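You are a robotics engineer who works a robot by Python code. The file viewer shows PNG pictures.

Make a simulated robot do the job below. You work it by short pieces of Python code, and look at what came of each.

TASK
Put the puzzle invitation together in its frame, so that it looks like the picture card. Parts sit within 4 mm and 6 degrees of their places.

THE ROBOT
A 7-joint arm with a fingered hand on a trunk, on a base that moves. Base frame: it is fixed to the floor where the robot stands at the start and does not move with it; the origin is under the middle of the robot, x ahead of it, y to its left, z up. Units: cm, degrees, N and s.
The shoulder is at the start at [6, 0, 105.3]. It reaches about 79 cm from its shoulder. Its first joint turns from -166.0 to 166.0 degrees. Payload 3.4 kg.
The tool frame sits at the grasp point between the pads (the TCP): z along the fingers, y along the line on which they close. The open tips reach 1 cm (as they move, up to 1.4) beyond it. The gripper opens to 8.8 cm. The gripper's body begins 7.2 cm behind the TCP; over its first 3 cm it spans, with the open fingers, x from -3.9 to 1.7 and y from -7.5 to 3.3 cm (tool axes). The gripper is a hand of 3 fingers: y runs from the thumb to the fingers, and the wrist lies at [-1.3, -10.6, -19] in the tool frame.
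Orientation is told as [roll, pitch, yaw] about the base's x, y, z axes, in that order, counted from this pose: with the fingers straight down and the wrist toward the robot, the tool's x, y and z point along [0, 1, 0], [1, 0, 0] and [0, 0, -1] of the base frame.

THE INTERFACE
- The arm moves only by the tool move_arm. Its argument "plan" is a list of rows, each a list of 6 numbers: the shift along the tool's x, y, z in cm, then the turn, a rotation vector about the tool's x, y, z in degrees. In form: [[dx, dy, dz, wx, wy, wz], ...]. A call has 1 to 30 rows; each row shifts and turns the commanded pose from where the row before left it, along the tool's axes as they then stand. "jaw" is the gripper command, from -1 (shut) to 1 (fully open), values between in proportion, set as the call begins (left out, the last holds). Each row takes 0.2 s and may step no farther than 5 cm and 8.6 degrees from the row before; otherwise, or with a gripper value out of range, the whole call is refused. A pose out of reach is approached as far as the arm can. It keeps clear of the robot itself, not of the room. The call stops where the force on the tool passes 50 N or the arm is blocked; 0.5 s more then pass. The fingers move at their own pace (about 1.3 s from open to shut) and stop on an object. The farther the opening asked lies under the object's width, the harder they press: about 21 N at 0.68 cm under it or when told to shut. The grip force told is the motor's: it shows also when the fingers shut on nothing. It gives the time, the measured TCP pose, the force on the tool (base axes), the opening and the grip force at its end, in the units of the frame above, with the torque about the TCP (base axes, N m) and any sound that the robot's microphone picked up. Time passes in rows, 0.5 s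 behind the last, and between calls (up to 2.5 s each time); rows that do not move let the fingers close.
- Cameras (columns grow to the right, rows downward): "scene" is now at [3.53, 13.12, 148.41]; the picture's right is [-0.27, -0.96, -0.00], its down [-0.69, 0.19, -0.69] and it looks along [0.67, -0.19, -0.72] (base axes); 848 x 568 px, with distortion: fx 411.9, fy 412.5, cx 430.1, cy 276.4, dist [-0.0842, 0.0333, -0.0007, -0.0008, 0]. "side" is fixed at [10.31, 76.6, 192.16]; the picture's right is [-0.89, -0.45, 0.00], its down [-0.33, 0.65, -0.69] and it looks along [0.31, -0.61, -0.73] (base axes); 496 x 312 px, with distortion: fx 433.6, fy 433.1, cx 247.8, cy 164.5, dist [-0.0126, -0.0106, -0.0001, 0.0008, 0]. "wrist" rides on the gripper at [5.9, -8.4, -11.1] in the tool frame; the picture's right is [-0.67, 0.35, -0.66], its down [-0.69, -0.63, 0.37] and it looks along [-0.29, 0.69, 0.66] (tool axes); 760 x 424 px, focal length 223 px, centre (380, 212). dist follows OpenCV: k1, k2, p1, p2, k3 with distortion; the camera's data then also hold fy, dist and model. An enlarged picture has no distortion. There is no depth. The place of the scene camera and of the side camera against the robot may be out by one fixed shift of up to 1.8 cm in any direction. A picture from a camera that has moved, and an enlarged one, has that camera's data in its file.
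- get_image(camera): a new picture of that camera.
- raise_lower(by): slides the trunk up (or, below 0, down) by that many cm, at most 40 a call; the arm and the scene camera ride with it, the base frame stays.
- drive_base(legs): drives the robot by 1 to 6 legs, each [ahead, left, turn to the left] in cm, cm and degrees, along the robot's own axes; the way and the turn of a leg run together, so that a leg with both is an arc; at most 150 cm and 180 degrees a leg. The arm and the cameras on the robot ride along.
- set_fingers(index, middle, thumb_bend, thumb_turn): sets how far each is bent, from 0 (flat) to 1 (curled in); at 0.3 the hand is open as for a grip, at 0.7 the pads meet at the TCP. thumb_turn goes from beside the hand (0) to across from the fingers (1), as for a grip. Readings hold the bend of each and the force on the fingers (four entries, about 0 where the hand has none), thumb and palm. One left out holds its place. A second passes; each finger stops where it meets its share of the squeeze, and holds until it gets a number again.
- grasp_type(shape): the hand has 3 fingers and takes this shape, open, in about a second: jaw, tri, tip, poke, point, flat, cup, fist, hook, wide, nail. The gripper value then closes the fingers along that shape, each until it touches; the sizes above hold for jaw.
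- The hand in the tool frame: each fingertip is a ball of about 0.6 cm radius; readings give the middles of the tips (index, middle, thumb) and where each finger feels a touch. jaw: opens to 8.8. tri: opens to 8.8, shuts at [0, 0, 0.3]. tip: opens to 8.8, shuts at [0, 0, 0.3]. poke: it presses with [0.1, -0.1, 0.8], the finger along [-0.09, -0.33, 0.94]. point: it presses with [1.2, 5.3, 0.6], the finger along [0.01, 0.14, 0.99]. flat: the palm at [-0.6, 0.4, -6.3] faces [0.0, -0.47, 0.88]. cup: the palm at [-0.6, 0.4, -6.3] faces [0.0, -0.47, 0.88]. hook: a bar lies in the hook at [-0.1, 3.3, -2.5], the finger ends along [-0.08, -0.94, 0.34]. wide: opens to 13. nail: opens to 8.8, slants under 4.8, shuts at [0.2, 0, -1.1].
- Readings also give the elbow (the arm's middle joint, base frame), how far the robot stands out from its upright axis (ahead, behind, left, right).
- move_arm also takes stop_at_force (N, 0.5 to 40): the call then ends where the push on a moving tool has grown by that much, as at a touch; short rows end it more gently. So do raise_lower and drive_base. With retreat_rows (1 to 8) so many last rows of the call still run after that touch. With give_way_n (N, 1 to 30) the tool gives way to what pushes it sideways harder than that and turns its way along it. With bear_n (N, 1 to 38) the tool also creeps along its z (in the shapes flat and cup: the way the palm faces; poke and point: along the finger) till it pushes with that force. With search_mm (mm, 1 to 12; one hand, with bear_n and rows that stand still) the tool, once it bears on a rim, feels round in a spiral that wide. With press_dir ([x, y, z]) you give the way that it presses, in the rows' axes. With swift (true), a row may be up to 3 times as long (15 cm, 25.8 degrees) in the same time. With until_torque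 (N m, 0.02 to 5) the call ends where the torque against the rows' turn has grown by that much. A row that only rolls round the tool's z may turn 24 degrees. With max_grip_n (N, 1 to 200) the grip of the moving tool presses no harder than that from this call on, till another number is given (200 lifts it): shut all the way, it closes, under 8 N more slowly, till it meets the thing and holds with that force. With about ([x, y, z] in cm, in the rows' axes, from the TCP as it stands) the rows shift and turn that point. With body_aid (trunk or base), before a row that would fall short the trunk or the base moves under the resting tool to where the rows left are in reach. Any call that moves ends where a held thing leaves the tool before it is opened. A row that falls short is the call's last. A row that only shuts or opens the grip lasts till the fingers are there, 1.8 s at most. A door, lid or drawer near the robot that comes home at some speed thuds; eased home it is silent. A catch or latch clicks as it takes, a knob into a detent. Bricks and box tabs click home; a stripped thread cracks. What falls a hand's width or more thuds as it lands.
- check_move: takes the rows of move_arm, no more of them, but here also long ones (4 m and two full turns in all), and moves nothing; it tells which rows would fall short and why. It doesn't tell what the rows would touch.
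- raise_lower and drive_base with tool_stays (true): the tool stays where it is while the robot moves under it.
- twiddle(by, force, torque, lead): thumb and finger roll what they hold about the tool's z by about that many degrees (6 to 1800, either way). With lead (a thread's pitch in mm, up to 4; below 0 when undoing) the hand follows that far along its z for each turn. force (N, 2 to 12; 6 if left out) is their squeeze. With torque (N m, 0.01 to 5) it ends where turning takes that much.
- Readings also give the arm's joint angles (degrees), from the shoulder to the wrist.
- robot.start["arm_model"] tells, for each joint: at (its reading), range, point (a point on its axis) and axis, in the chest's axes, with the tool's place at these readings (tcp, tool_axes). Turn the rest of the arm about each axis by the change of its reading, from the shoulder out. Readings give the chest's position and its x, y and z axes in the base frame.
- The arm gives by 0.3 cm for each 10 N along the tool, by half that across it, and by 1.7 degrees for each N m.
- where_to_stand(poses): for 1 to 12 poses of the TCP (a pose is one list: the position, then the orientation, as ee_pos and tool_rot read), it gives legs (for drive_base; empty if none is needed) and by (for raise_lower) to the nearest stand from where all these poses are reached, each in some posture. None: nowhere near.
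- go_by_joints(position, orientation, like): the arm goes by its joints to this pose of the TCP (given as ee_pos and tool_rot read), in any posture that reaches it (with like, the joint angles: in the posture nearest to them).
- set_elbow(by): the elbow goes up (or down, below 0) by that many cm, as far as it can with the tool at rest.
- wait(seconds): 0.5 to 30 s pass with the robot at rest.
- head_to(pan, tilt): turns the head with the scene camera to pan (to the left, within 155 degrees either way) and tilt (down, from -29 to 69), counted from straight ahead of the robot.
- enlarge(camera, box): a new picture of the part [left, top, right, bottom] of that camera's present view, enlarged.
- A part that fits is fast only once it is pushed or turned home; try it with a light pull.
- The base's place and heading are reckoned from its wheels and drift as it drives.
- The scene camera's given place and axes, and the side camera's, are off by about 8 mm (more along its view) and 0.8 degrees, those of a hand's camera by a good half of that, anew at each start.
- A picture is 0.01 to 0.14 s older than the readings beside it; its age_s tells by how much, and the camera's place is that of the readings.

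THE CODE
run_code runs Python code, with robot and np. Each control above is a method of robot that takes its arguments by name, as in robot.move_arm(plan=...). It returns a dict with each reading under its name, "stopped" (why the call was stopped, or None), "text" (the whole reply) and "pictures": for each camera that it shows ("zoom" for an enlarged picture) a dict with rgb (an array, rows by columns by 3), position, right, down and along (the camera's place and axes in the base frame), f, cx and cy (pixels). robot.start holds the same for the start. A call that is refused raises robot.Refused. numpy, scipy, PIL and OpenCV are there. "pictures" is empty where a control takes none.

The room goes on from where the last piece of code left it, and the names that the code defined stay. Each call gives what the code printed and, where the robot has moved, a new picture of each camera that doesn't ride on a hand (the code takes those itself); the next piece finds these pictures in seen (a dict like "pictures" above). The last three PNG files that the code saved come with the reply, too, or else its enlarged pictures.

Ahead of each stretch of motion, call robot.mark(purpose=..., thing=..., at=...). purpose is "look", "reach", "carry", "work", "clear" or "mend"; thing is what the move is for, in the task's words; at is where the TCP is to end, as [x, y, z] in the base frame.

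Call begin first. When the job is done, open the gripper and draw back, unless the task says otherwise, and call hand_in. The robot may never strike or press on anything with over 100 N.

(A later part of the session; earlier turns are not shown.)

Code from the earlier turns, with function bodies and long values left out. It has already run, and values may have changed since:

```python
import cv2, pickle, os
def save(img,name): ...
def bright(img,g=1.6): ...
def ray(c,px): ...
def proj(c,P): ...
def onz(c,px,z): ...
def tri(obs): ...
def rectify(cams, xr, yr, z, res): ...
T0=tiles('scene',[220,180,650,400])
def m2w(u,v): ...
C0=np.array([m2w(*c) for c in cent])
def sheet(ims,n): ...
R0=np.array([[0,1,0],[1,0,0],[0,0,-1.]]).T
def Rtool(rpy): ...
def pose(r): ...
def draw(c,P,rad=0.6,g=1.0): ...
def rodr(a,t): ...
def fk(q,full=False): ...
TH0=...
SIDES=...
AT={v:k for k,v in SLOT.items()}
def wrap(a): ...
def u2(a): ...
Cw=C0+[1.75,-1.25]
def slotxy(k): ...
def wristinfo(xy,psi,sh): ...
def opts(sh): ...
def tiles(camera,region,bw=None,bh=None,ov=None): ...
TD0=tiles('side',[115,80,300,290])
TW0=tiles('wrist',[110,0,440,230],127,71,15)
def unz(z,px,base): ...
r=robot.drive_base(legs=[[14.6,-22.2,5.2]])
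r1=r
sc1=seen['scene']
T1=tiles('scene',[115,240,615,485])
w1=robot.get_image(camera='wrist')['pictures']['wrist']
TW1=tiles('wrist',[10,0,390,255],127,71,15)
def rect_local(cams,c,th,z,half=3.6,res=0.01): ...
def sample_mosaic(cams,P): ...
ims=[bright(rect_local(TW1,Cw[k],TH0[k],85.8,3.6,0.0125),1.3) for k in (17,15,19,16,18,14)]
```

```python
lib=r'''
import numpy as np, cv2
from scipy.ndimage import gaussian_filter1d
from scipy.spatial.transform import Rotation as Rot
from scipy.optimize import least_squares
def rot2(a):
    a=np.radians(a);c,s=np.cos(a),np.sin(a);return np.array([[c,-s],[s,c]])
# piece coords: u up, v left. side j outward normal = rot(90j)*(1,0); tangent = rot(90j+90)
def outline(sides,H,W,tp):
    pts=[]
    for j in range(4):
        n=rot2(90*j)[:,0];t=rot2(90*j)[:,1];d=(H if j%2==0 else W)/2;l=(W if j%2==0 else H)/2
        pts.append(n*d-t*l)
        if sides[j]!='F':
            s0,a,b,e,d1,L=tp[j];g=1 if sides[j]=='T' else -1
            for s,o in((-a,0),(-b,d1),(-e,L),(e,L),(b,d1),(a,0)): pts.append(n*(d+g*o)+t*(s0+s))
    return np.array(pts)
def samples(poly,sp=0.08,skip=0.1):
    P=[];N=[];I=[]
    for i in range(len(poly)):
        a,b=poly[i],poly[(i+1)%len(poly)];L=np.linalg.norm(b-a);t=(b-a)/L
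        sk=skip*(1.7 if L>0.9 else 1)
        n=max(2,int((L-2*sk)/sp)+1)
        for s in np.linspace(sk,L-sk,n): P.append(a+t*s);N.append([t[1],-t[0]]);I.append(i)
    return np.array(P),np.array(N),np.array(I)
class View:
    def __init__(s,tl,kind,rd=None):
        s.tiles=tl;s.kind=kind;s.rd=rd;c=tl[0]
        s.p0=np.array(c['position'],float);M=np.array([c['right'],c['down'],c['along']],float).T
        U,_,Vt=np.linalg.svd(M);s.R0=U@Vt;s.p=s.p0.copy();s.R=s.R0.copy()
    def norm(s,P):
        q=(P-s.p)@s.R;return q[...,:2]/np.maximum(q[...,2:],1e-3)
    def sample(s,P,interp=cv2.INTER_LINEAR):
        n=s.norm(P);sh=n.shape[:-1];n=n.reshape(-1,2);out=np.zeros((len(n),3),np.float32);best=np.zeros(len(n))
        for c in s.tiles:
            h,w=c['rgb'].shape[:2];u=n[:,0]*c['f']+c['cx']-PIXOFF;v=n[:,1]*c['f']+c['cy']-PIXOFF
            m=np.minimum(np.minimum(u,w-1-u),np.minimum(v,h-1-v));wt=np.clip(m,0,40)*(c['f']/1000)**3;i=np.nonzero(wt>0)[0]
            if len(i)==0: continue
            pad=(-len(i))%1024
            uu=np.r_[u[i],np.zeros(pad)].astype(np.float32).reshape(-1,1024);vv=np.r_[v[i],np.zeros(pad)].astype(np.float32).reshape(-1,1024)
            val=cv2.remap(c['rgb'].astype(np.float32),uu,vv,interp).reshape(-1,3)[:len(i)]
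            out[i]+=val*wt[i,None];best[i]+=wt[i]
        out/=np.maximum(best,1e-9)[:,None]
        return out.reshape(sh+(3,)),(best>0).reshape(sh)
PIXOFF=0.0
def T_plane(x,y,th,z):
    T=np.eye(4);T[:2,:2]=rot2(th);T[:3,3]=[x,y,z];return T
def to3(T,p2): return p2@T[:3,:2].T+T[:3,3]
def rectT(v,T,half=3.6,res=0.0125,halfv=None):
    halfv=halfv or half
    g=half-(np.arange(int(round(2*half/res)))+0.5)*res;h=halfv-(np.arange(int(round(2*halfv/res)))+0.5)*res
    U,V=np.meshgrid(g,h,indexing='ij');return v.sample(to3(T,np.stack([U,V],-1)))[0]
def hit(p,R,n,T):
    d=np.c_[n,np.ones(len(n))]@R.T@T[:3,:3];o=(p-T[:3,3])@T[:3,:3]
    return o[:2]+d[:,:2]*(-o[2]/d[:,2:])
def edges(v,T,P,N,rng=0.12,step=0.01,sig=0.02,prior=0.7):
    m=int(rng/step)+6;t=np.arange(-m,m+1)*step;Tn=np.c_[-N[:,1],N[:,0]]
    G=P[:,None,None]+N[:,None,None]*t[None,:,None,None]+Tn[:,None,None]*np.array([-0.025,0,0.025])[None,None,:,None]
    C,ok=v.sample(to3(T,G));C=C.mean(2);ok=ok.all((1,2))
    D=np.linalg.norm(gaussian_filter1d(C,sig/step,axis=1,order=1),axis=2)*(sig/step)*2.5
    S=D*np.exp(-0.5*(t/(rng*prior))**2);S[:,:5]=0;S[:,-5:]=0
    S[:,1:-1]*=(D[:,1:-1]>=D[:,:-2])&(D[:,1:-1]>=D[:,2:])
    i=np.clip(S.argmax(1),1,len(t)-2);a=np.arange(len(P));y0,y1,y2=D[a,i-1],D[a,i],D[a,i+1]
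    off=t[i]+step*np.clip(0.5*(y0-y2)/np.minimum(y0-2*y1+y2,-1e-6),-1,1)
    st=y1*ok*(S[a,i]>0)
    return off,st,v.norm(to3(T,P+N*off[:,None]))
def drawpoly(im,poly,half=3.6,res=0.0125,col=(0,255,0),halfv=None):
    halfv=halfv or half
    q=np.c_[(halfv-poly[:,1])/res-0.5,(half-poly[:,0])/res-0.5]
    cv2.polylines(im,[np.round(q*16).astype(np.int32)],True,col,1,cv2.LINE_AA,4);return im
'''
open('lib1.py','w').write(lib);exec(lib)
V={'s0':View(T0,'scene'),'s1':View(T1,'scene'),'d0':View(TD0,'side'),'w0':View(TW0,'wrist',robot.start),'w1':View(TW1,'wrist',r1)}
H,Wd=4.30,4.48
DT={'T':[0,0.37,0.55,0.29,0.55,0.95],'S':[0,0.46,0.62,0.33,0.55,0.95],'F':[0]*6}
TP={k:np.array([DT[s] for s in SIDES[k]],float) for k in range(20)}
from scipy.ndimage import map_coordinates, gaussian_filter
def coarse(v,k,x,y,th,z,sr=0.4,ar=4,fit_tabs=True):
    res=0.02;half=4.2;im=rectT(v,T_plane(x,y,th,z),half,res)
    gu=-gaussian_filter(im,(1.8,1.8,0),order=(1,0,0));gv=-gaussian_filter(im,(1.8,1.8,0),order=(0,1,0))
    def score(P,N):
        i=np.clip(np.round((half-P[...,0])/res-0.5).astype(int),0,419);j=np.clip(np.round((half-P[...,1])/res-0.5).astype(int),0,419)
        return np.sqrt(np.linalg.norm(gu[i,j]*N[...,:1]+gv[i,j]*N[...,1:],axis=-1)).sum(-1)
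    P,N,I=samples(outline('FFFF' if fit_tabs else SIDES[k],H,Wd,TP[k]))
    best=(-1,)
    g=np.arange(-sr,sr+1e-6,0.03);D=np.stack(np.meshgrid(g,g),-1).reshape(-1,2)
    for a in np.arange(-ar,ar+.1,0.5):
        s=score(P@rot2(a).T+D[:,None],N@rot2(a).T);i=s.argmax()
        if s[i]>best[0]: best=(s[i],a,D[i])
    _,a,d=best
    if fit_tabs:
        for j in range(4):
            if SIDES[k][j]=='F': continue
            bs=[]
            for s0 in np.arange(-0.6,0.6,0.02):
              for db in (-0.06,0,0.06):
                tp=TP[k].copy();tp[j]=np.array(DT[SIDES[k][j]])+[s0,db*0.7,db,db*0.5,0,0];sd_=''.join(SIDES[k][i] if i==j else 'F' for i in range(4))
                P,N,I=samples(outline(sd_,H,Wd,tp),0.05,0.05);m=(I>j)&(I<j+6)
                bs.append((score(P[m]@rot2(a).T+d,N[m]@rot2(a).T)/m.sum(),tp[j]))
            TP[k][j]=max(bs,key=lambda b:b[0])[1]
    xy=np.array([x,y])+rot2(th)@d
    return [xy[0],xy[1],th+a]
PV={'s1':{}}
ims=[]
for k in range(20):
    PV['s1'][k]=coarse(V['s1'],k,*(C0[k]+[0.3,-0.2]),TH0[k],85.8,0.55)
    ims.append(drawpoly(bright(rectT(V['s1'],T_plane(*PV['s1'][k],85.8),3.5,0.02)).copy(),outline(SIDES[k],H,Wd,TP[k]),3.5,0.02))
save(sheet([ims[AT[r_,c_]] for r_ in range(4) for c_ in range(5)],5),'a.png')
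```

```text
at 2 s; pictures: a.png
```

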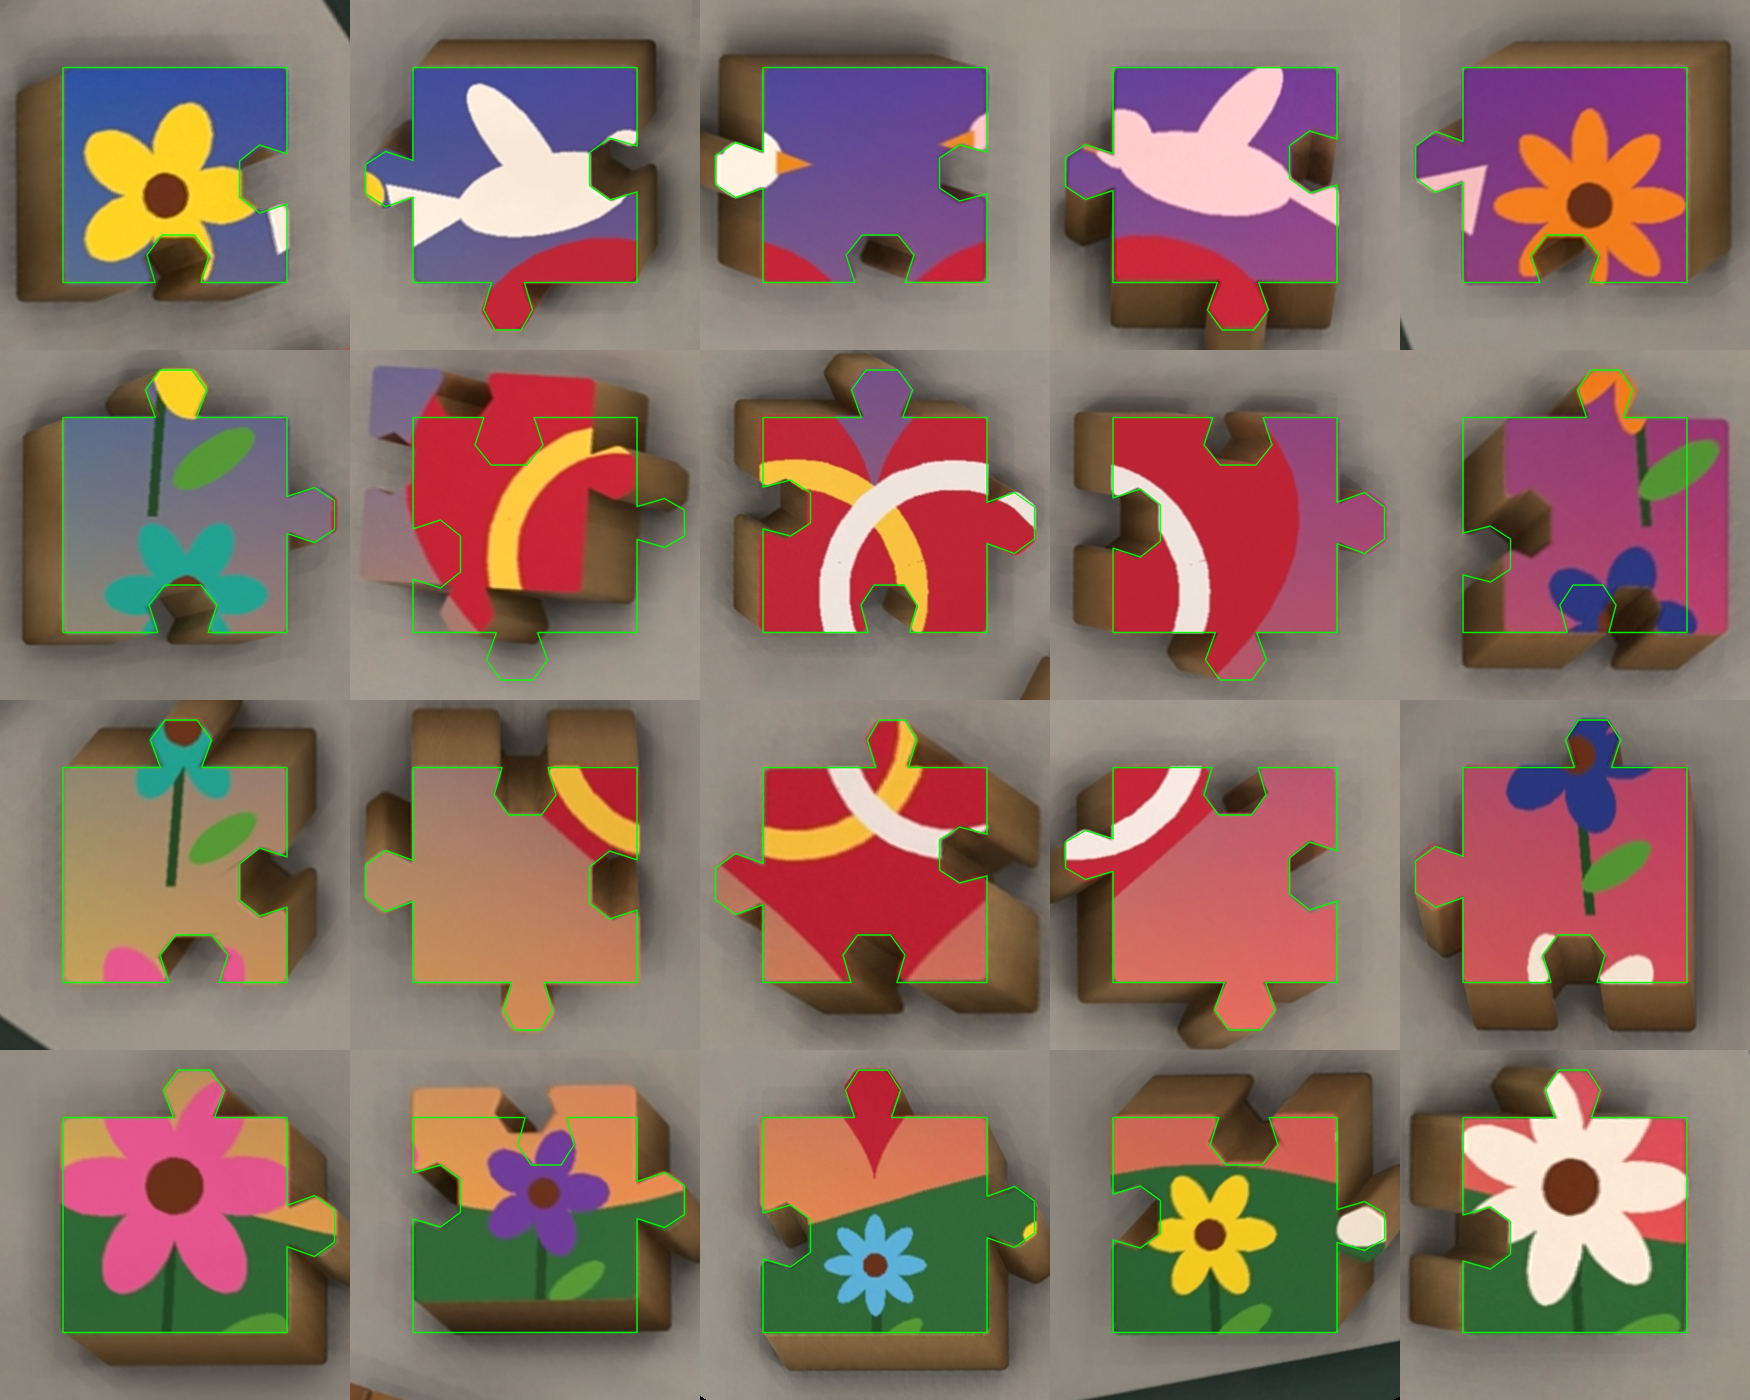

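```python
def shift(pv,du,dv,da=0):
    xy=np.array(pv[:2])+rot2(pv[2])@[du,dv];return [xy[0],xy[1],pv[2]+da]
for k,(du,dv,da) in {16:(0.9,0.92,-3),12:(0,-0.84,0),14:(0.62,0,0)}.items():
    PV['s1'][k]=coarse(V['s1'],k,*shift(PV['s1'][k],du,dv,da),85.8,0.15,2)
TP[0][3]=np.array(DT['T'])+[-0.12,0,0,0,0,0]
def polymask(poly,half,res,er=0):
    n=int(round(2*half/res));m=np.zeros((n,n),np.uint8)
    q=np.c_[(half-poly[:,1])/res-0.5,(half-poly[:,0])/res-0.5]
    cv2.fillPoly(m,[np.round(q*16).astype(np.int32)],255,cv2.LINE_8,4)
    if er: m=cv2.erode(m,cv2.getStructuringElement(cv2.MORPH_ELLIPSE,(2*er+1,2*er+1)))
    return m
def chroma(im):
    im=im.astype(np.float32)+8;s=im.sum(-1,keepdims=True);return np.concatenate([im/s,0.12*np.log(s)],-1).astype(np.float32)
def tmatch(v,k,x,y,th,z,sr=2.4,angs=(0,)):
    res=0.04;t=cv2.resize(TEX[k],None,fx=0.02/res,fy=0.02/res,interpolation=cv2.INTER_AREA)
    m=polymask(outline(SIDES[k],H,Wd,TP[k]),3.6,res);best=(-9,)
    for a in angs:
        im=rectT(v,T_plane(x,y,th+a,z),3.6+sr,res)
        A=chroma(im);B=chroma(t)
        sc=cv2.matchTemplate(A[...,:3].copy(),B[...,:3].copy(),cv2.TM_SQDIFF,mask=np.dstack([m]*3).astype(np.float32)/255)
        i,j=np.unravel_index(sc.argmin(),sc.shape)
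        if -sc.min()>best[0] or best[0]==-9: best=(-sc.min(),shift([x,y,th+a],sr-i*res,sr-j*res))
    return best[1],-best[0]/(m>0).sum()
TEX={k:rectT(V['s1'],T_plane(*PV['s1'][k],85.8),3.6,0.02) for k in range(20)}
for n in ('s0','d0','w0','w1'):
    PV[n]={};ims=[]
    for k in range(20):
        p0=np.array(PV['s1'][k])+([0,0,0] if n=='s0' else [1.4,-1,0])
        ok=V[n].sample(to3(T_plane(*p0,85.8),np.array([[3.2,3.2],[3.2,-3.2],[-3.2,3.2],[-3.2,-3.2]])))[1].all()
        if ok and not(n=='w0' and k in(13,16,18,19)):
            p,s=tmatch(V[n],k,*p0,85.8,2.0)
            PV[n][k]=coarse(V[n],k,*p,85.8,0.21,2,False)
            ims.append(drawpoly(bright(rectT(V[n],T_plane(*PV[n][k],85.8),3.5,0.04)).copy(),outline(SIDES[k],H,Wd,TP[k]),3.5,0.04))
    globals()['im_'+n]=ims
save(sheet(im_s0+im_d0+im_w0+im_w1,10),'a.png')
```

```text
at 2 s; pictures: a.png
```

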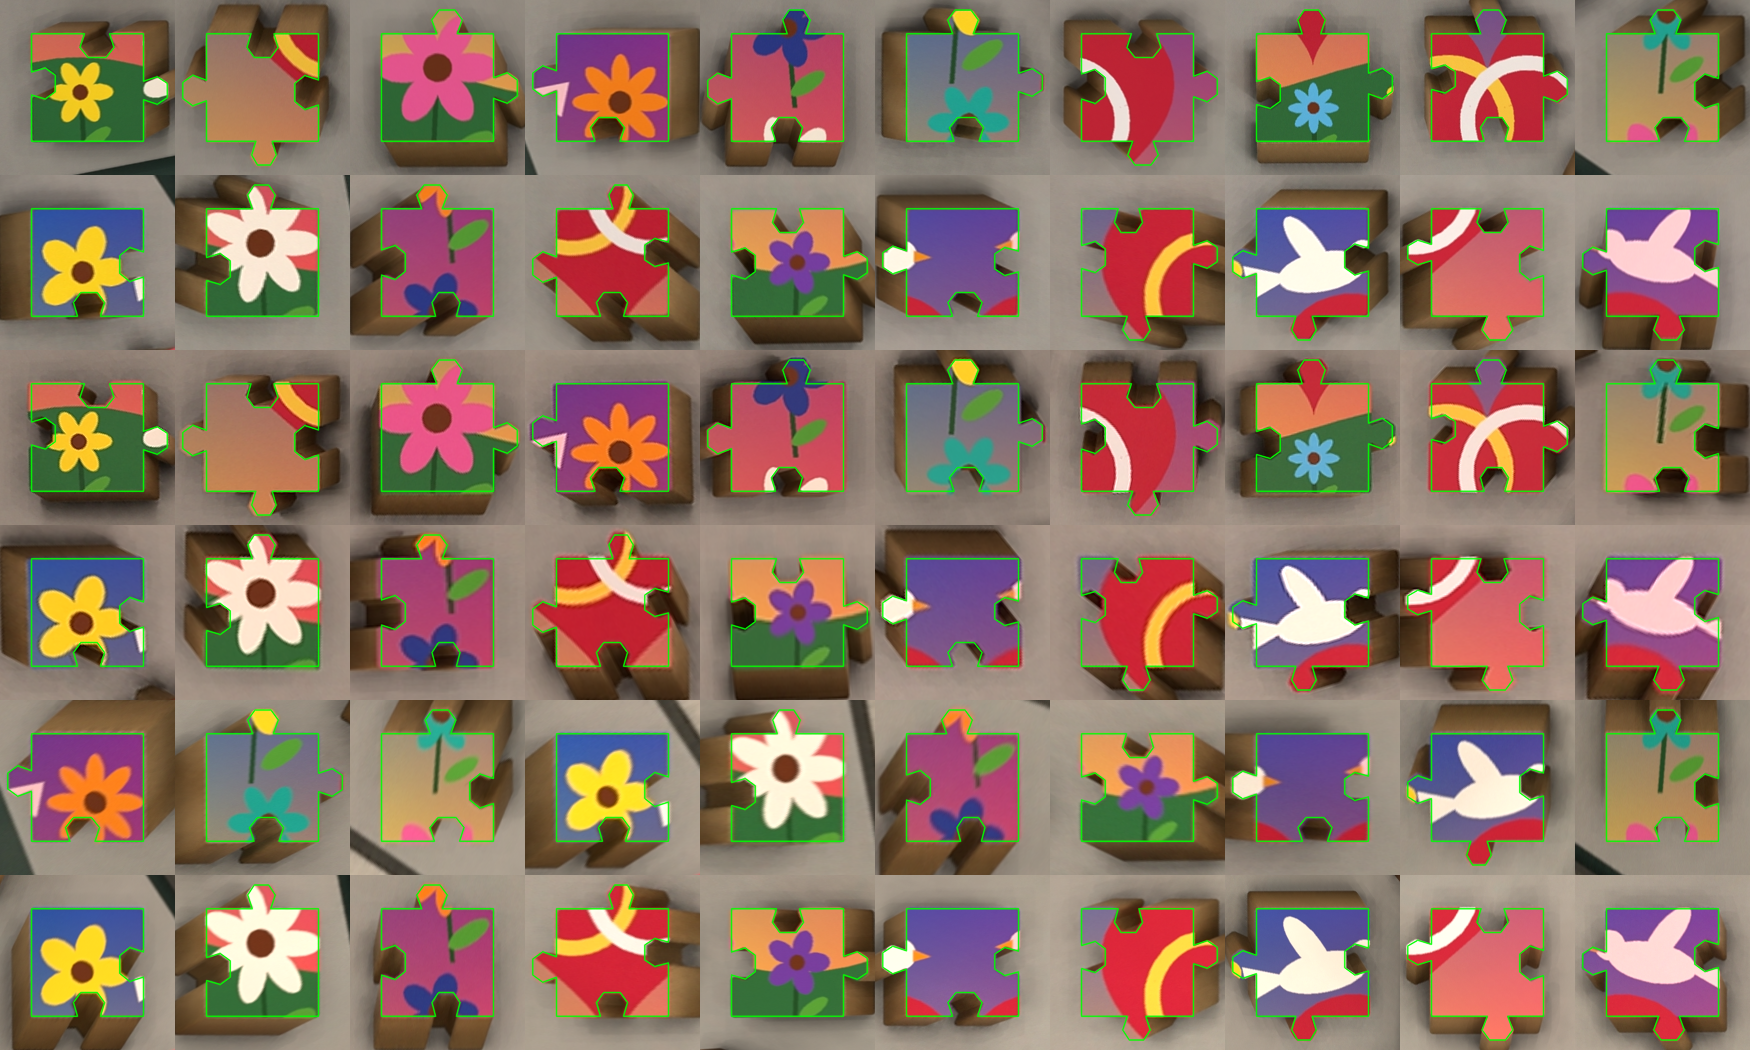

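```python
lib2=r'''
def frame_poly(d):
    Hi,Wi,Ho,Wo=d
    return outline('FFFF',Hi,Wi,None),outline('FFFF',Ho,Wo,None)
def segdist(poly,I,q):
    a=poly[I];b=poly[(I+1)%len(poly)];t=b-a;t/=np.linalg.norm(t,axis=1,keepdims=True)
    return (q[:,0]-a[:,0])*t[:,1]-(q[:,1]-a[:,1])*t[:,0]
def gn(X,blocks,priors,iters=6,verbose=True,fixed=()):
    keys=[k for k in X if k not in fixed];off={};n=0
    for k in keys: off[k]=n;n+=len(X[k])
    for it in range(iters):
        A=np.zeros((n,n));b=np.zeros(n);allr=[]
        for ks,fn,robust in blocks+priors:
            vals=[X[k].copy() for k in ks];r0=fn(*vals);J=[];idx=[]
            for a,k in enumerate(ks):
                if k in fixed: continue
                for i in range(len(vals[a])):
                    vals[a][i]+=1e-4;J.append((fn(*vals)-r0)/1e-4);vals[a][i]-=1e-4;idx.append(off[k]+i)
            if not J: continue
            J=np.array(J).T;w=np.ones(len(r0))
            if robust:
                c=robust*max(1,6/(1+it)**1.5);w=1/(1+(r0/c)**2)**1.5;allr.append(r0)
            A[np.ix_(idx,idx)]+=J.T@(J*w[:,None]);b[idx]+=J.T@(r0*w)
        d=-np.linalg.solve(A+1e-6*np.eye(n),b)
        for k in keys: X[k]=X[k]+d[off[k]:off[k]+len(X[k])]
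        if verbose and allr: print(it,'med',np.median(np.abs(np.concatenate(allr))).round(3),'step',np.abs(d).max().round(4))
    C=np.sqrt(np.diag(np.linalg.inv(A+1e-6*np.eye(n))))
    return {k:C[off[k]:off[k]+len(X[k])] for k in keys}
def rv(a): return cv2.Rodrigues(np.radians(np.asarray(a,float)))[0]
def campose(v,c): return v.p0+c[:3],rv(c[3:])@v.R0
'''
open('lib2.py','w').write(lib2);exec(lib2)
X={'dim':np.array([H,Wd]),'zt':np.array([85.8]),'fr':np.array([58.83,-8.85,5.0,-0.2]),'fd':np.array([17.55,22.8,22.7,26.8])}
for k in range(20):
    X['p',k]=np.array(PV['s1'][k])+[1.4,-1,0];X['t',k]=TP[k].ravel().copy()
for n in V: X['c',n]=np.zeros(6)
X['c','s0'][:2]=X['c','s1'][:2]=[1.4,-1]
def pieceobs(v,k,T,poly,rng=0.1):
    P,N,I=samples(poly,0.08,0.09);off,st,nn=edges(v,T,P,N,rng);m=st>6
    return I[m],nn[m],np.clip(st[m]/25,0.3,1)
def mkpiece(n,k,I,nn,wt,sig):
    def fn(c,p,zt,dim,t):
        pc,Rc=campose(V[n],c);q=hit(pc,Rc,nn,T_plane(*p,zt[0]))
        return segdist(outline(SIDES[k],dim[0],dim[1],t.reshape(4,6)),I,q)*wt/sig
    return ((('c',n),('p',k),'zt','dim',('t',k)),fn,1.0)
SIG={'s0':0.025,'s1':0.02,'d0':0.04,'w0':0.05,'w1':0.025}
def priors0():
    pr=[]
    for n in V:
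        s={'scene':[1.2]*3+[0.8]*3,'side':[1.2]*3+[0.8]*3,'wrist':[0.3]*3+[0.45]*3}[V[n].kind]
        pr.append(((('c',n),),lambda c,s=np.array(s):c/s,0))
    for k in range(20):
        t0=TP[k].ravel().copy();pr.append(((('t',k),),lambda t,t0=t0:(t-t0)/0.05,0))
    return pr
blocks=[]
for n in V:
    for k,pv in PV[n].items():
        blocks.append(mkpiece(n,k,*pieceobs(V[n],k,T_plane(*pv,85.8),outline(SIDES[k],H,Wd,TP[k]),0.12),SIG[n]))
sg=gn(X,blocks,priors0(),6,fixed=('fr','fd'))
def setcams():
    for n in V: V[n].p,V[n].R=campose(V[n],X['c',n])
setcams()
for n in V: print(n,X['c',n],sg['c',n])
print(X['dim'],X['zt'],sg['zt'])
im=bright(rectT(V['s1'],T_plane(*X['fr'][:3],X['zt'][0]+X['fr'][3]),12.5,0.02,15)).copy()
for pl in frame_poly(X['fd']): drawpoly(im,pl,12.5,0.02,halfv=15)
save(im,'a.png')
```

```text
0 med 6.743 step 5.4523
1 med 0.542 step 0.8432
2 med 0.228 step 1.3058
3 med 0.218 step 0.4307
4 med 0.216 step 0.0284
5 med 0.215 step 0.0079
s0 [ 1.75 -2.24 -0.33 -0.52 -0.25  0.39] [0.27 0.27 0.22 0.01 0.01 0.23]
s1 [ 1.24 -1.39 -0.36 -0.49 -0.3   0.56] [0.22 0.22 0.22 0.01 0.01 0.23]
d0 [ 1.5  -4.52 -2.32  0.31  0.2  -0.02] [0.46 0.45 0.33 0.01 0.01 0.23]
w0 [ 0.11 -0.05  0.06 -0.18 -0.33 -0.02] [0.21 0.21 0.2  0.01 0.01 0.23]
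w1 [-0.39  0.56  0.13 -0.16 -0.29  0.08] [0.21 0.21 0.2  0.01 0.01 0.23]
[4.23 4.42] [87.08] [0.25]
at 2 s; pictures: a.png
```

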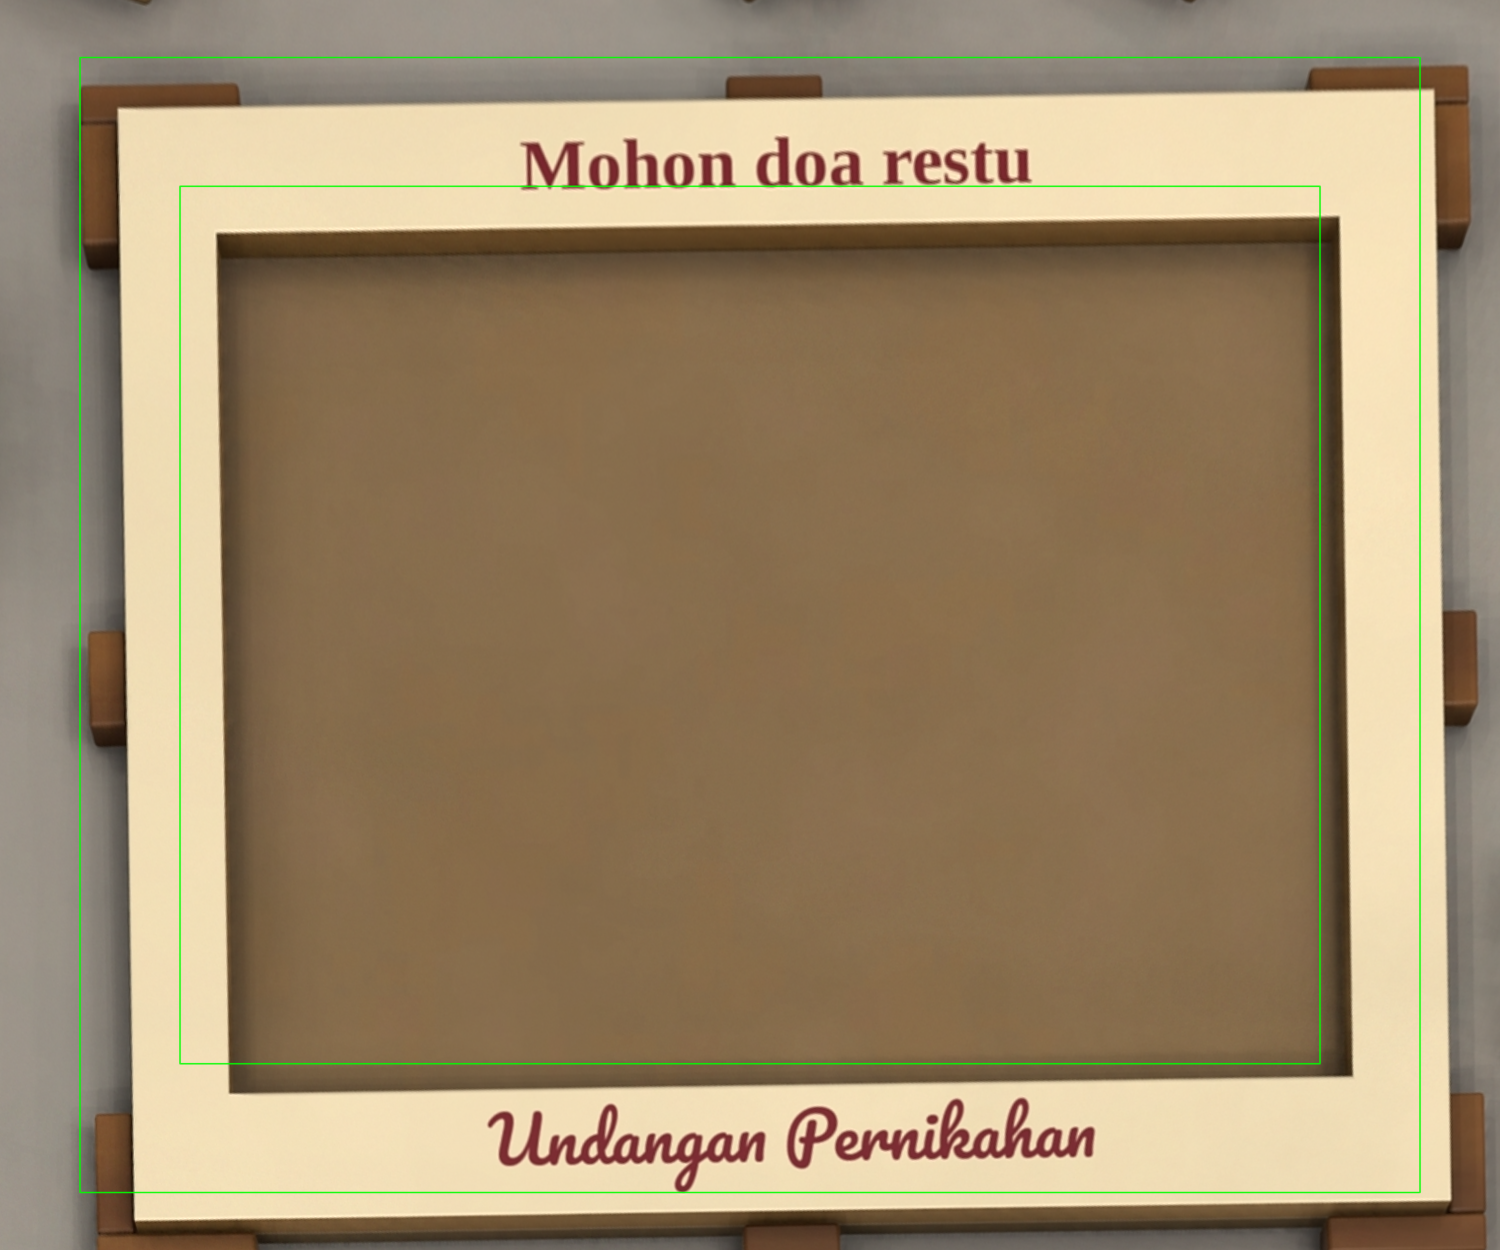

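```python
def mkpiece(n,k,I,nn,wt,sig):
    def fn(c,p,zt,dim,t):
        pc,Rc=campose(V[n],c);q=hit(pc,Rc,nn,T_plane(*p,zt[0]))
        return segdist(outline(SIDES[k],dim[0],dim[1],t.reshape(4,6)),I,q)*wt/sig*8.78/dim.sum()
    return ((('c',n),('p',k),'zt','dim',('t',k)),fn,1.0)
def frameobs(v,T,fd,rng=0.1):
    out=[]
    for a,pl in enumerate(frame_poly(fd)):
        P,N,I=samples(pl,0.25,0.15);off,st,nn=edges(v,T,P,N,rng);m=st>15
        out.append((I[m],nn[m]))
    return out
def mkframe(n,obs,sig):
    def fn(c,fr,fd,zt,dim):
        pc,Rc=campose(V[n],c);T=T_plane(*fr[:3],zt[0]+fr[3])
        return np.concatenate([segdist(pl,I,hit(pc,Rc,nn,T)) for pl,(I,nn) in zip(frame_poly(fd),obs)])/sig*8.78/dim.sum()
    return ((('c',n),'fr','fd','zt','dim'),fn,1.0)
def ppoly(k): return outline(SIDES[k],*X['dim'],X['t',k].reshape(4,6))
def pT(k): return T_plane(*X['p',k],X['zt'][0])
def fT(): return T_plane(*X['fr'][:3],X['zt'][0]+X['fr'][3])
cc=np.array([(217,233),(1339,216),(1353,1076),(230,1093)]).mean(0)
X['fr'][:3]=shift(X['fr'][:3],12.5-cc[1]*0.02,15-cc[0]*0.02,0.87);X['fd']=np.array([17.2,22.46,22.22,26.34])
for rng in (0.3,0.08):
    blocks=[]
    for n in V:
        for k in PV[n]: blocks.append(mkpiece(n,k,*pieceobs(V[n],k,pT(k),ppoly(k),0.08),SIG[n]))
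        blocks.append(mkframe(n,frameobs(V[n],fT(),X['fd'],rng),SIG[n]))
    sg=gn(X,blocks,priors0(),5);setcams()
for n in V: print(n,X['c',n],sg['c',n])
np.set_printoptions(precision=3)
print(X['dim'],X['zt'],sg['zt'],X['fr'],X['fd'])
for (r_,c_),k in sorted(AT.items()):
    for j,(dr,dc) in ((3,(0,1)),(2,(1,0))):
        if (r_+dr,c_+dc) in AT:
            k2=AT[r_+dr,c_+dc];a=X['t',k].reshape(4,6)[j].copy();b=X['t',k2].reshape(4,6)[(j+2)%4].copy();b[0]*=-1
            if SIDES[k][j]=='S': a,b=b,a
            print(k,k2,'tab',a,'sock-tab',b-a)
```

```text
0 med 0.259 step 2.784
1 med 0.212 step 0.0233
2 med 0.206 step 0.0389
3 med 0.201 step 0.0208
4 med 0.199 step 0.0074
0 med 0.198 step 0.0825
1 med 0.21 step 0.0196
2 med 0.206 step 0.0386
3 med 0.201 step 0.0201
4 med 0.198 step 0.0069
s0 [ 1.22 -1.15  0.32 -0.53 -0.25  0.39] [0.27 0.27 0.22 0.01 0.01 0.23]
s1 [ 1.1  -0.87  0.3  -0.5  -0.3   0.56] [0.22 0.22 0.22 0.01 0.01 0.23]
d0 [ 1.14 -1.75 -0.55  0.29  0.19 -0.02] [0.47 0.46 0.34 0.01 0.01 0.23]
w0 [-0.08  0.08 -0.03 -0.18 -0.32 -0.01] [0.21 0.21 0.2  0.01 0.01 0.23]
w1 [-0.13  0.16  0.03 -0.17 -0.29  0.08] [0.22 0.22 0.2  0.01 0.01 0.23]
[4.349 4.546] [86.045] [0.253] [59.094 -9.077  5.868 -0.   ] [17.623 23.017 22.777 26.977]
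10 17 tab [-0.052  0.366  0.622  0.335  0.57   0.949] sock-tab [-0.013  0.124  0.024  0.026 -0.018 -0.007]
10 5 tab [0.024 0.388 0.638 0.334 0.558 0.947] sock-tab [ 0.003  0.071  0.015  0.013 -0.006  0.001]
17 15 tab [0.09  0.344 0.581 0.29  0.571 0.95 ] sock-tab [ 0.025  0.084  0.03   0.051 -0.042 -0.007]
17 16 tab [-0.37   0.314  0.541  0.29   0.55   0.935] sock-tab [-0.011  0.101  0.028  0.018 -0.015  0.003]
15 19 tab [0.043 0.327 0.569 0.309 0.567 0.953] sock-tab [-0.003  0.11   0.023  0.011 -0.018 -0.005]
15 8 tab [0.141 0.373 0.63  0.34  0.568 0.947] sock-tab [ 0.003  0.086  0.035  0.015 -0.034 -0.01 ]
19 3 tab [0.281 0.373 0.596 0.336 0.558 0.945] sock-tab [-0.028  0.062  0.037 -0.007 -0.025  0.   ]
19 6 tab [0.241 0.381 0.644 0.331 0.584 0.966] sock-tab [ 0.001  0.102  0.035  0.031 -0.044 -0.025]
3 12 tab [-0.206  0.37   0.614  0.324  0.555  0.947] sock-tab [0.002 0.087 0.052 0.027 0.001 0.009]
5 16 tab [0.202 0.335 0.582 0.332 0.59  0.981] sock-tab [ 0.     0.123  0.05   0.02  -0.061 -0.032]
5 9 tab [0.137 0.389 0.652 0.349 0.578 0.919] sock-tab [ 0.024  0.09   0.031  0.023 -0.049  0.031]
16 8 tab [0.314 0.339 0.564 0.316 0.573 0.949] sock-tab [-0.01   0.088  0.032  0.014 -0.039 -0.008]
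16 1 tab [-0.01   0.34   0.569  0.309  0.557  0.937] sock-tab [ 0.001  0.102  0.044  0.021 -0.031  0.004]
8 6 tab [0.027 0.396 0.658 0.355 0.57  0.95 ] sock-tab [ 0.002  0.11   0.045  0.024 -0.028 -0.008]
8 13 tab [0.327 0.301 0.521 0.28  0.564 0.942] sock-tab [-0.015  0.115  0.046  0.024 -0.022  0.003]
6 12 tab [0.03  0.385 0.649 0.356 0.57  0.947] sock-tab [-0.023  0.101  0.026  0.006 -0.023 -0.01 ]
6 18 tab [0.226 0.365 0.612 0.333 0.564 0.947] sock-tab [ 0.007  0.091  0.044  0.02  -0.027 -0.007]
12 4 tab [0.345 0.314 0.533 0.287 0.571 0.953] sock-tab [ 0.004  0.075  0.032  0.001 -0.039  0.007]
9 1 tab [-0.136  0.386  0.649  0.351  0.57   0.952] sock-tab [-0.013  0.094  0.039  0.022 -0.025  0.   ]
9 2 tab [0.377 0.384 0.632 0.317 0.545 0.942] sock-tab [-0.004  0.103  0.065  0.058 -0.012 -0.002]
1 13 tab [-0.187  0.381  0.64   0.356  0.559  0.949] sock-tab [ 0.019  0.17   0.065  0.015 -0.034 -0.004]
1 14 tab [0.026 0.326 0.552 0.297 0.572 0.948] sock-tab [ 0.005  0.102  0.055  0.04  -0.035 -0.002]
13 18 tab [0.385 0.323 0.541 0.29  0.564 0.951] sock-tab [-0.007  0.091  0.017  0.025 -0.028 -0.016]
13 7 tab [-0.015  0.355  0.583  0.316  0.557  0.939] sock-tab [ 0.002  0.074  0.037  0.015 -0.018  0.003]
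18 4 tab [-0.063  0.402  0.68   0.381  0.576  0.945] sock-tab [ 0.012  0.109  0.043  0.004 -0.04  -0.002]
18 0 tab [0.402 0.387 0.652 0.352 0.566 0.949] sock-tab [-0.003  0.107  0.042 -0.052 -0.026  0.08 ]
4 11 tab [-0.051  0.354  0.59   0.316  0.556  0.935] sock-tab [ 0.009  0.116  0.037  0.035 -0.006 -0.004]
2 14 tab [-0.016  0.366  0.603  0.323  0.561  0.954] sock-tab [-0.011  0.113  0.051  0.029 -0.019 -0.009]
14 7 tab [-0.179  0.356  0.607  0.327  0.558  0.931] sock-tab [-0.034  0.117  0.042  0.028 -0.009  0.014]
7 0 tab [0.154 0.376 0.592 0.34  0.57  0.947] sock-tab [-0.005  0.095  0.063  0.002 -0.029  0.001]
0 11 tab [-0.217  0.333  0.571  0.31   0.572  0.948] sock-tab [-0.029  0.091  0.049  0.033 -0.033 -0.017]
at 2 s; pictures: none, as the robot has not moved
```

```python
lib3=r'''
def Tmat(p,R):
    T=np.eye(4);T[:3,:3]=R;T[:3,3]=p;return T
def Tread(r): return Tmat(*pose(r))
def Tdown(x,y,z,psi): return Tmat([x,y,z],Rtool([0,0,psi]))
def yaw_of(T): return np.degrees(np.arctan2(T[1,1],T[0,1]))
def rpy_of(T): return Rot.from_matrix(T[:3,:3]@R0.T).as_euler('xyz',degrees=True)
def rows_from(Ts):
    out=[]
    for A,B in zip(Ts[:-1],Ts[1:]):
        D=np.linalg.inv(A)@B;out.append([float(x) for x in np.r_[D[:3,3],np.degrees(Rot.from_matrix(D[:3,:3]).as_rotvec())]])
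    return out
def apply_rows(T,rows):
    for r in rows: T=T@Tmat(r[:3],rv(r[3:]))
    return T
def trap(t,ramp):
    t=np.clip(t,0,1);r=min(ramp,0.5);v=1/(1-r)
    return np.where(t<r,v*t*t/(2*r),np.where(t>1-r,1-v*(1-t)**2/(2*r),v*(t-r/2)))
def sstep(t): t=np.clip(t,0,1);return t*t*(3-2*t)
def arc(TA,TB,dpsi,ztop=None,pre=0,post=0,vmax=3.6,wmax=8.3,bulge=(0,0),nmin=5):
    # flowing path: rise, cross while turning by dpsi, sink. pre/post: rows of rising/sinking outside the crossing
    pa,pb=TA[:3,3],TB[:3,3];dist=np.linalg.norm((pb-pa)[:2] if ztop is not None else pb-pa)+np.linalg.norm(bulge)
    n=max(nmin,int(np.ceil(max(dist/vmax,abs(dpsi)/wmax)+3)));N=n+pre+post
    Rz=lambda a:rv([0,0,a]);E=Rot.from_matrix(TB[:3,:3]@(Rz(dpsi)@TA[:3,:3]).T).as_rotvec();Ts=[]
    for i in range(N+1):
        s=float(trap((i-pre)/n,3/n));p=pa+(pb-pa)*s;p[:2]+=np.array(bulge)*4*s*(1-s)
        if ztop is not None:
            nu=min(pre+2.5,N/2);nd=min(post+4,N/2)
            p[2]=pa[2]+(ztop-pa[2])*float(sstep(i/nu))+(pb[2]-ztop)*float(sstep((i-(N-nd))/nd))
        Ts.append(Tmat(p,Rot.from_rotvec(E*s).as_matrix()@Rz(dpsi*s)@TA[:3,:3]))
    return rows_from(Ts)
LOG=[]
def move(rows,**kw):
    global CMD,LAST
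    for i in range(0,len(rows),30):
        r=robot.move_arm(plan=rows[i:i+30],**kw);CMD=apply_rows(CMD,rows[i:i+30]);LAST=r
        LOG.append((rows[i:i+30],kw,{k:v for k,v in r.items() if k!='pictures'},CMD.copy()))
        if r['stopped']: print('STOPPED',r['stopped']);break
    return r
def jawv(wd): return float(np.clip(wd/4.4-1,-1,1))
def brief(r):
    print({k:r[k] for k in r if k in('time','ee_pos','tool_rot','force','width','grip_force','finger forces','fingertips','joint angles','trunk travel left (down, up)') or 'touch' in k or 'sound' in k})
'''
open('lib3.py','w').write(lib3);exec(lib3)
CMD=Tread(r1);LAST=r1
k=10;Tp=pT(k);g=to3(Tp,np.array([[0,0.95]]))[0];psi=X['p',k][2]
print(g,psi)
TB=Tdown(g[0],g[1],g[2]+3.0,psi)
rows=arc(CMD,TB,psi-yaw_of(CMD),vmax=4.2)
print(len(rows));print(robot.check_move(plan=rows)['text'])
```

```text
[ 76.272 -15.064  86.045] 62.344340780992034
16
every row is in reach
fingertips at the last pose, as now bent (base frame): [[78.2, -10.4, 88.9], [79.5, -11.0, 88.8], [74.1, -19.4, 89.0]]
at 2 s; pictures: scene, side
```

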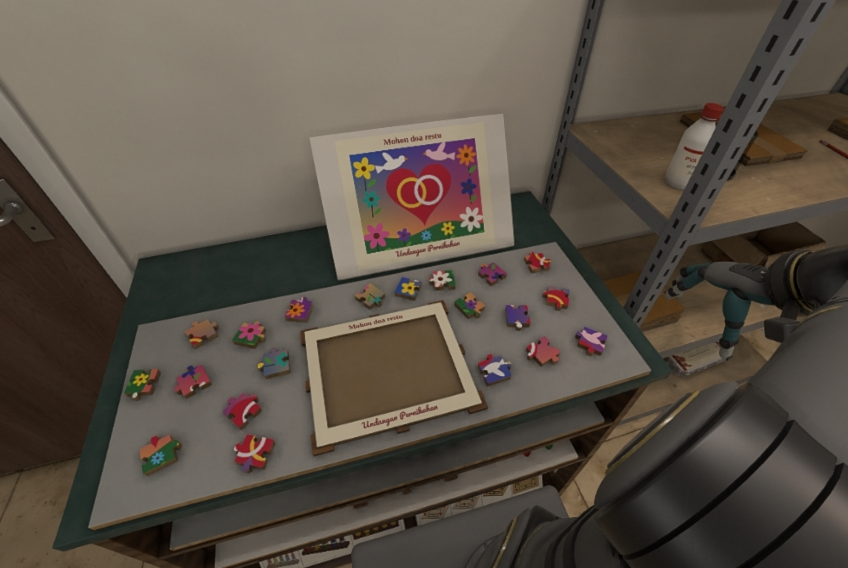

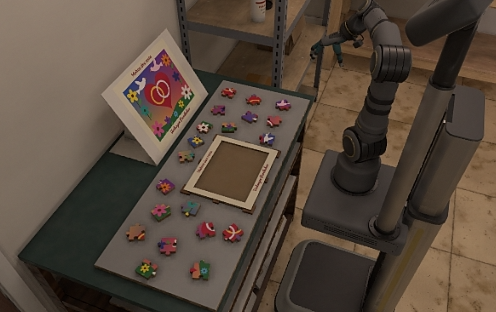

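```python
robot.mark(purpose='reach',thing='puzzle piece with the yellow flower (top left corner)',at=[float(g[0]),float(g[1]),85.9])
r=move(rows,jaw=jawv(6.0));print(r['text']);print(CMD[:3,3],rpy_of(CMD))
wf=robot.get_image(camera='wrist')['pictures']['wrist']
wz=robot.enlarge(camera='wrist',box=[235,175,425,335])['pictures']['zoom']
print(wz['f'],wz['rgb'].shape)
p,R=pose(r);tips=np.array(r['fingertips'])@R.T+p
save(wf['rgb'],'a.png');save(cv2.resize(draw(wz,tips,g=1.3),None,fx=2,fy=2,interpolation=cv2.INTER_CUBIC),'b.png')
```

```text
time: 6.3
ee_pos: [76.44, -15.12, 88.93]
tool_rot: [0.1, -0.2, 62.3]
force: [0.2, -0.9, -0.8]
ft_torque: [0.02, -0.01, 0.01]
width: 5.9
grip_force: 0.1
shape: jaw
bend: [0.43, 0.43, 0.44, 0.99]
finger forces: [0.1, 0.1, 0.0, 0.0, 0.0, 0.1]
fingertips: [[0.48, 3.53, 0.34], [-0.97, 3.54, 0.34], [-0.03, -3.77, 0.2]]
joint angles: [11.4, 50.4, 3.4, 67.4, 40.2, 53.7, -89.2]
elbow: [43.75, -23.36, 119.2]
joints allow a turn about the tool's z of: [150.0, -30.0]
trunk travel left (down, up): [-52.6, 6.4]
robot x, y, heading: [15.71, -21.1, 4.6]
stands out: [65.9, 27.9, 27.2, 27.3]
chest position: [15.68, -21.31, 105.28]
chest axes: [[0.9967, 0.0812, -0.0001], [-0.0812, 0.9967, -0.0004], [0.0001, 0.0004, 1.0]]
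head pan, tilt: [-15.7, 46.1]
[ 76.272 -15.064  89.045] [ 0.     0.    62.344]
590.0 (424, 760, 3)
at 6 s; pictures: scene, side, a.png, b.png
```

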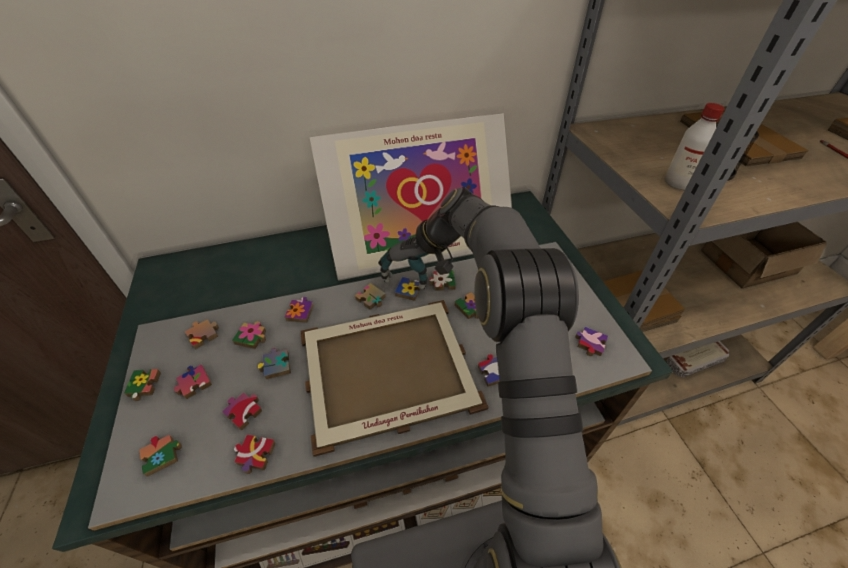

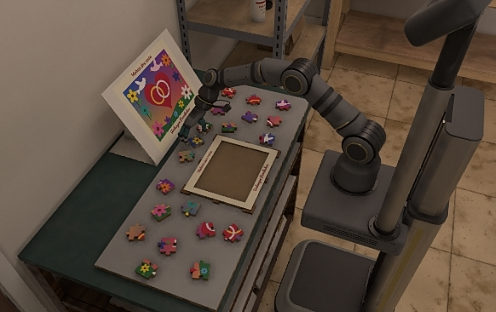

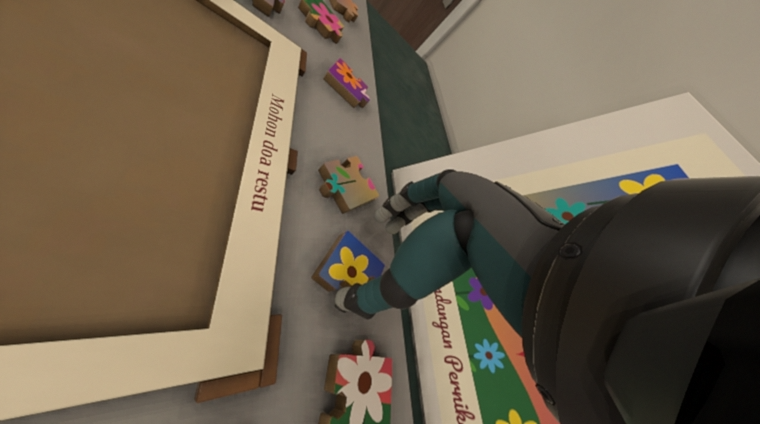

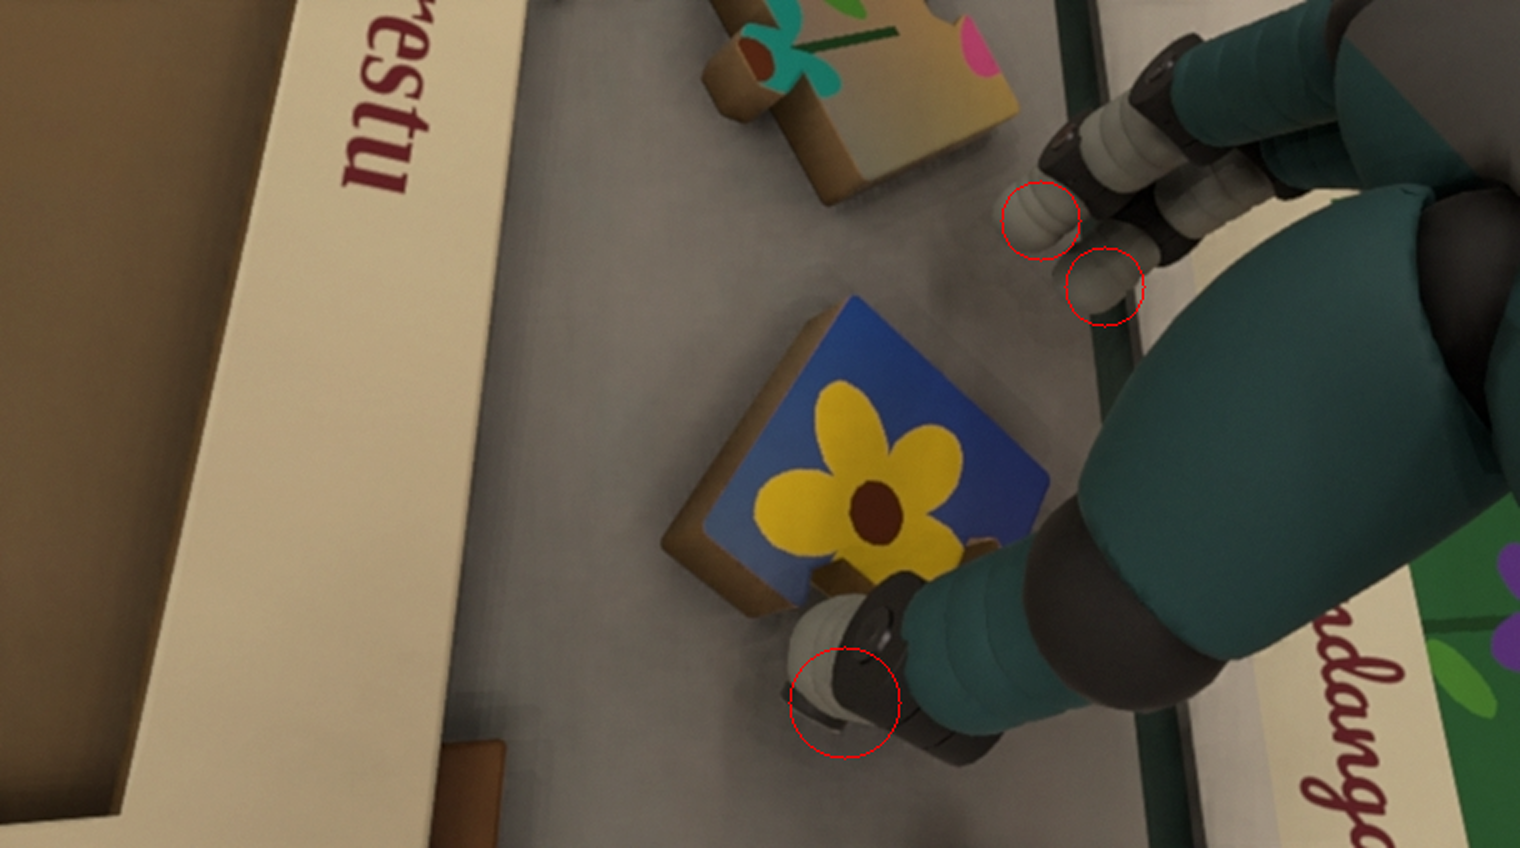

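```python
r2=r
TW2=[wf]+[robot.enlarge(camera='wrist',box=b)['pictures']['zoom'] for b in ([290,215,417,325],[280,140,407,220],[190,80,380,220],[200,0,390,110],[170,290,420,424],[0,280,250,424])]
hs=robot.enlarge(camera='scene',box=[350,225,491,319])['pictures']['zoom']
hd=robot.enlarge(camera='side',box=[160,90,243,142])['pictures']['zoom']
def corr(c,ref):
    d=dict(c);dR=V[ref].R@V[ref].R0.T
    d['position']=c['position']+V[ref].p-V[ref].p0
    for a in('right','down','along'): d[a]=dR@c[a]
    return d
save(cv2.resize(draw(corr(hs,'s1'),tips,g=2.2),None,fx=2,fy=2,interpolation=cv2.INTER_CUBIC),'a.png');save(cv2.resize(draw(corr(hd,'d0'),tips,g=2.2),None,fx=3,fy=3,interpolation=cv2.INTER_CUBIC),'b.png')
```

```text
at 6 s; pictures: a.png, b.png
```

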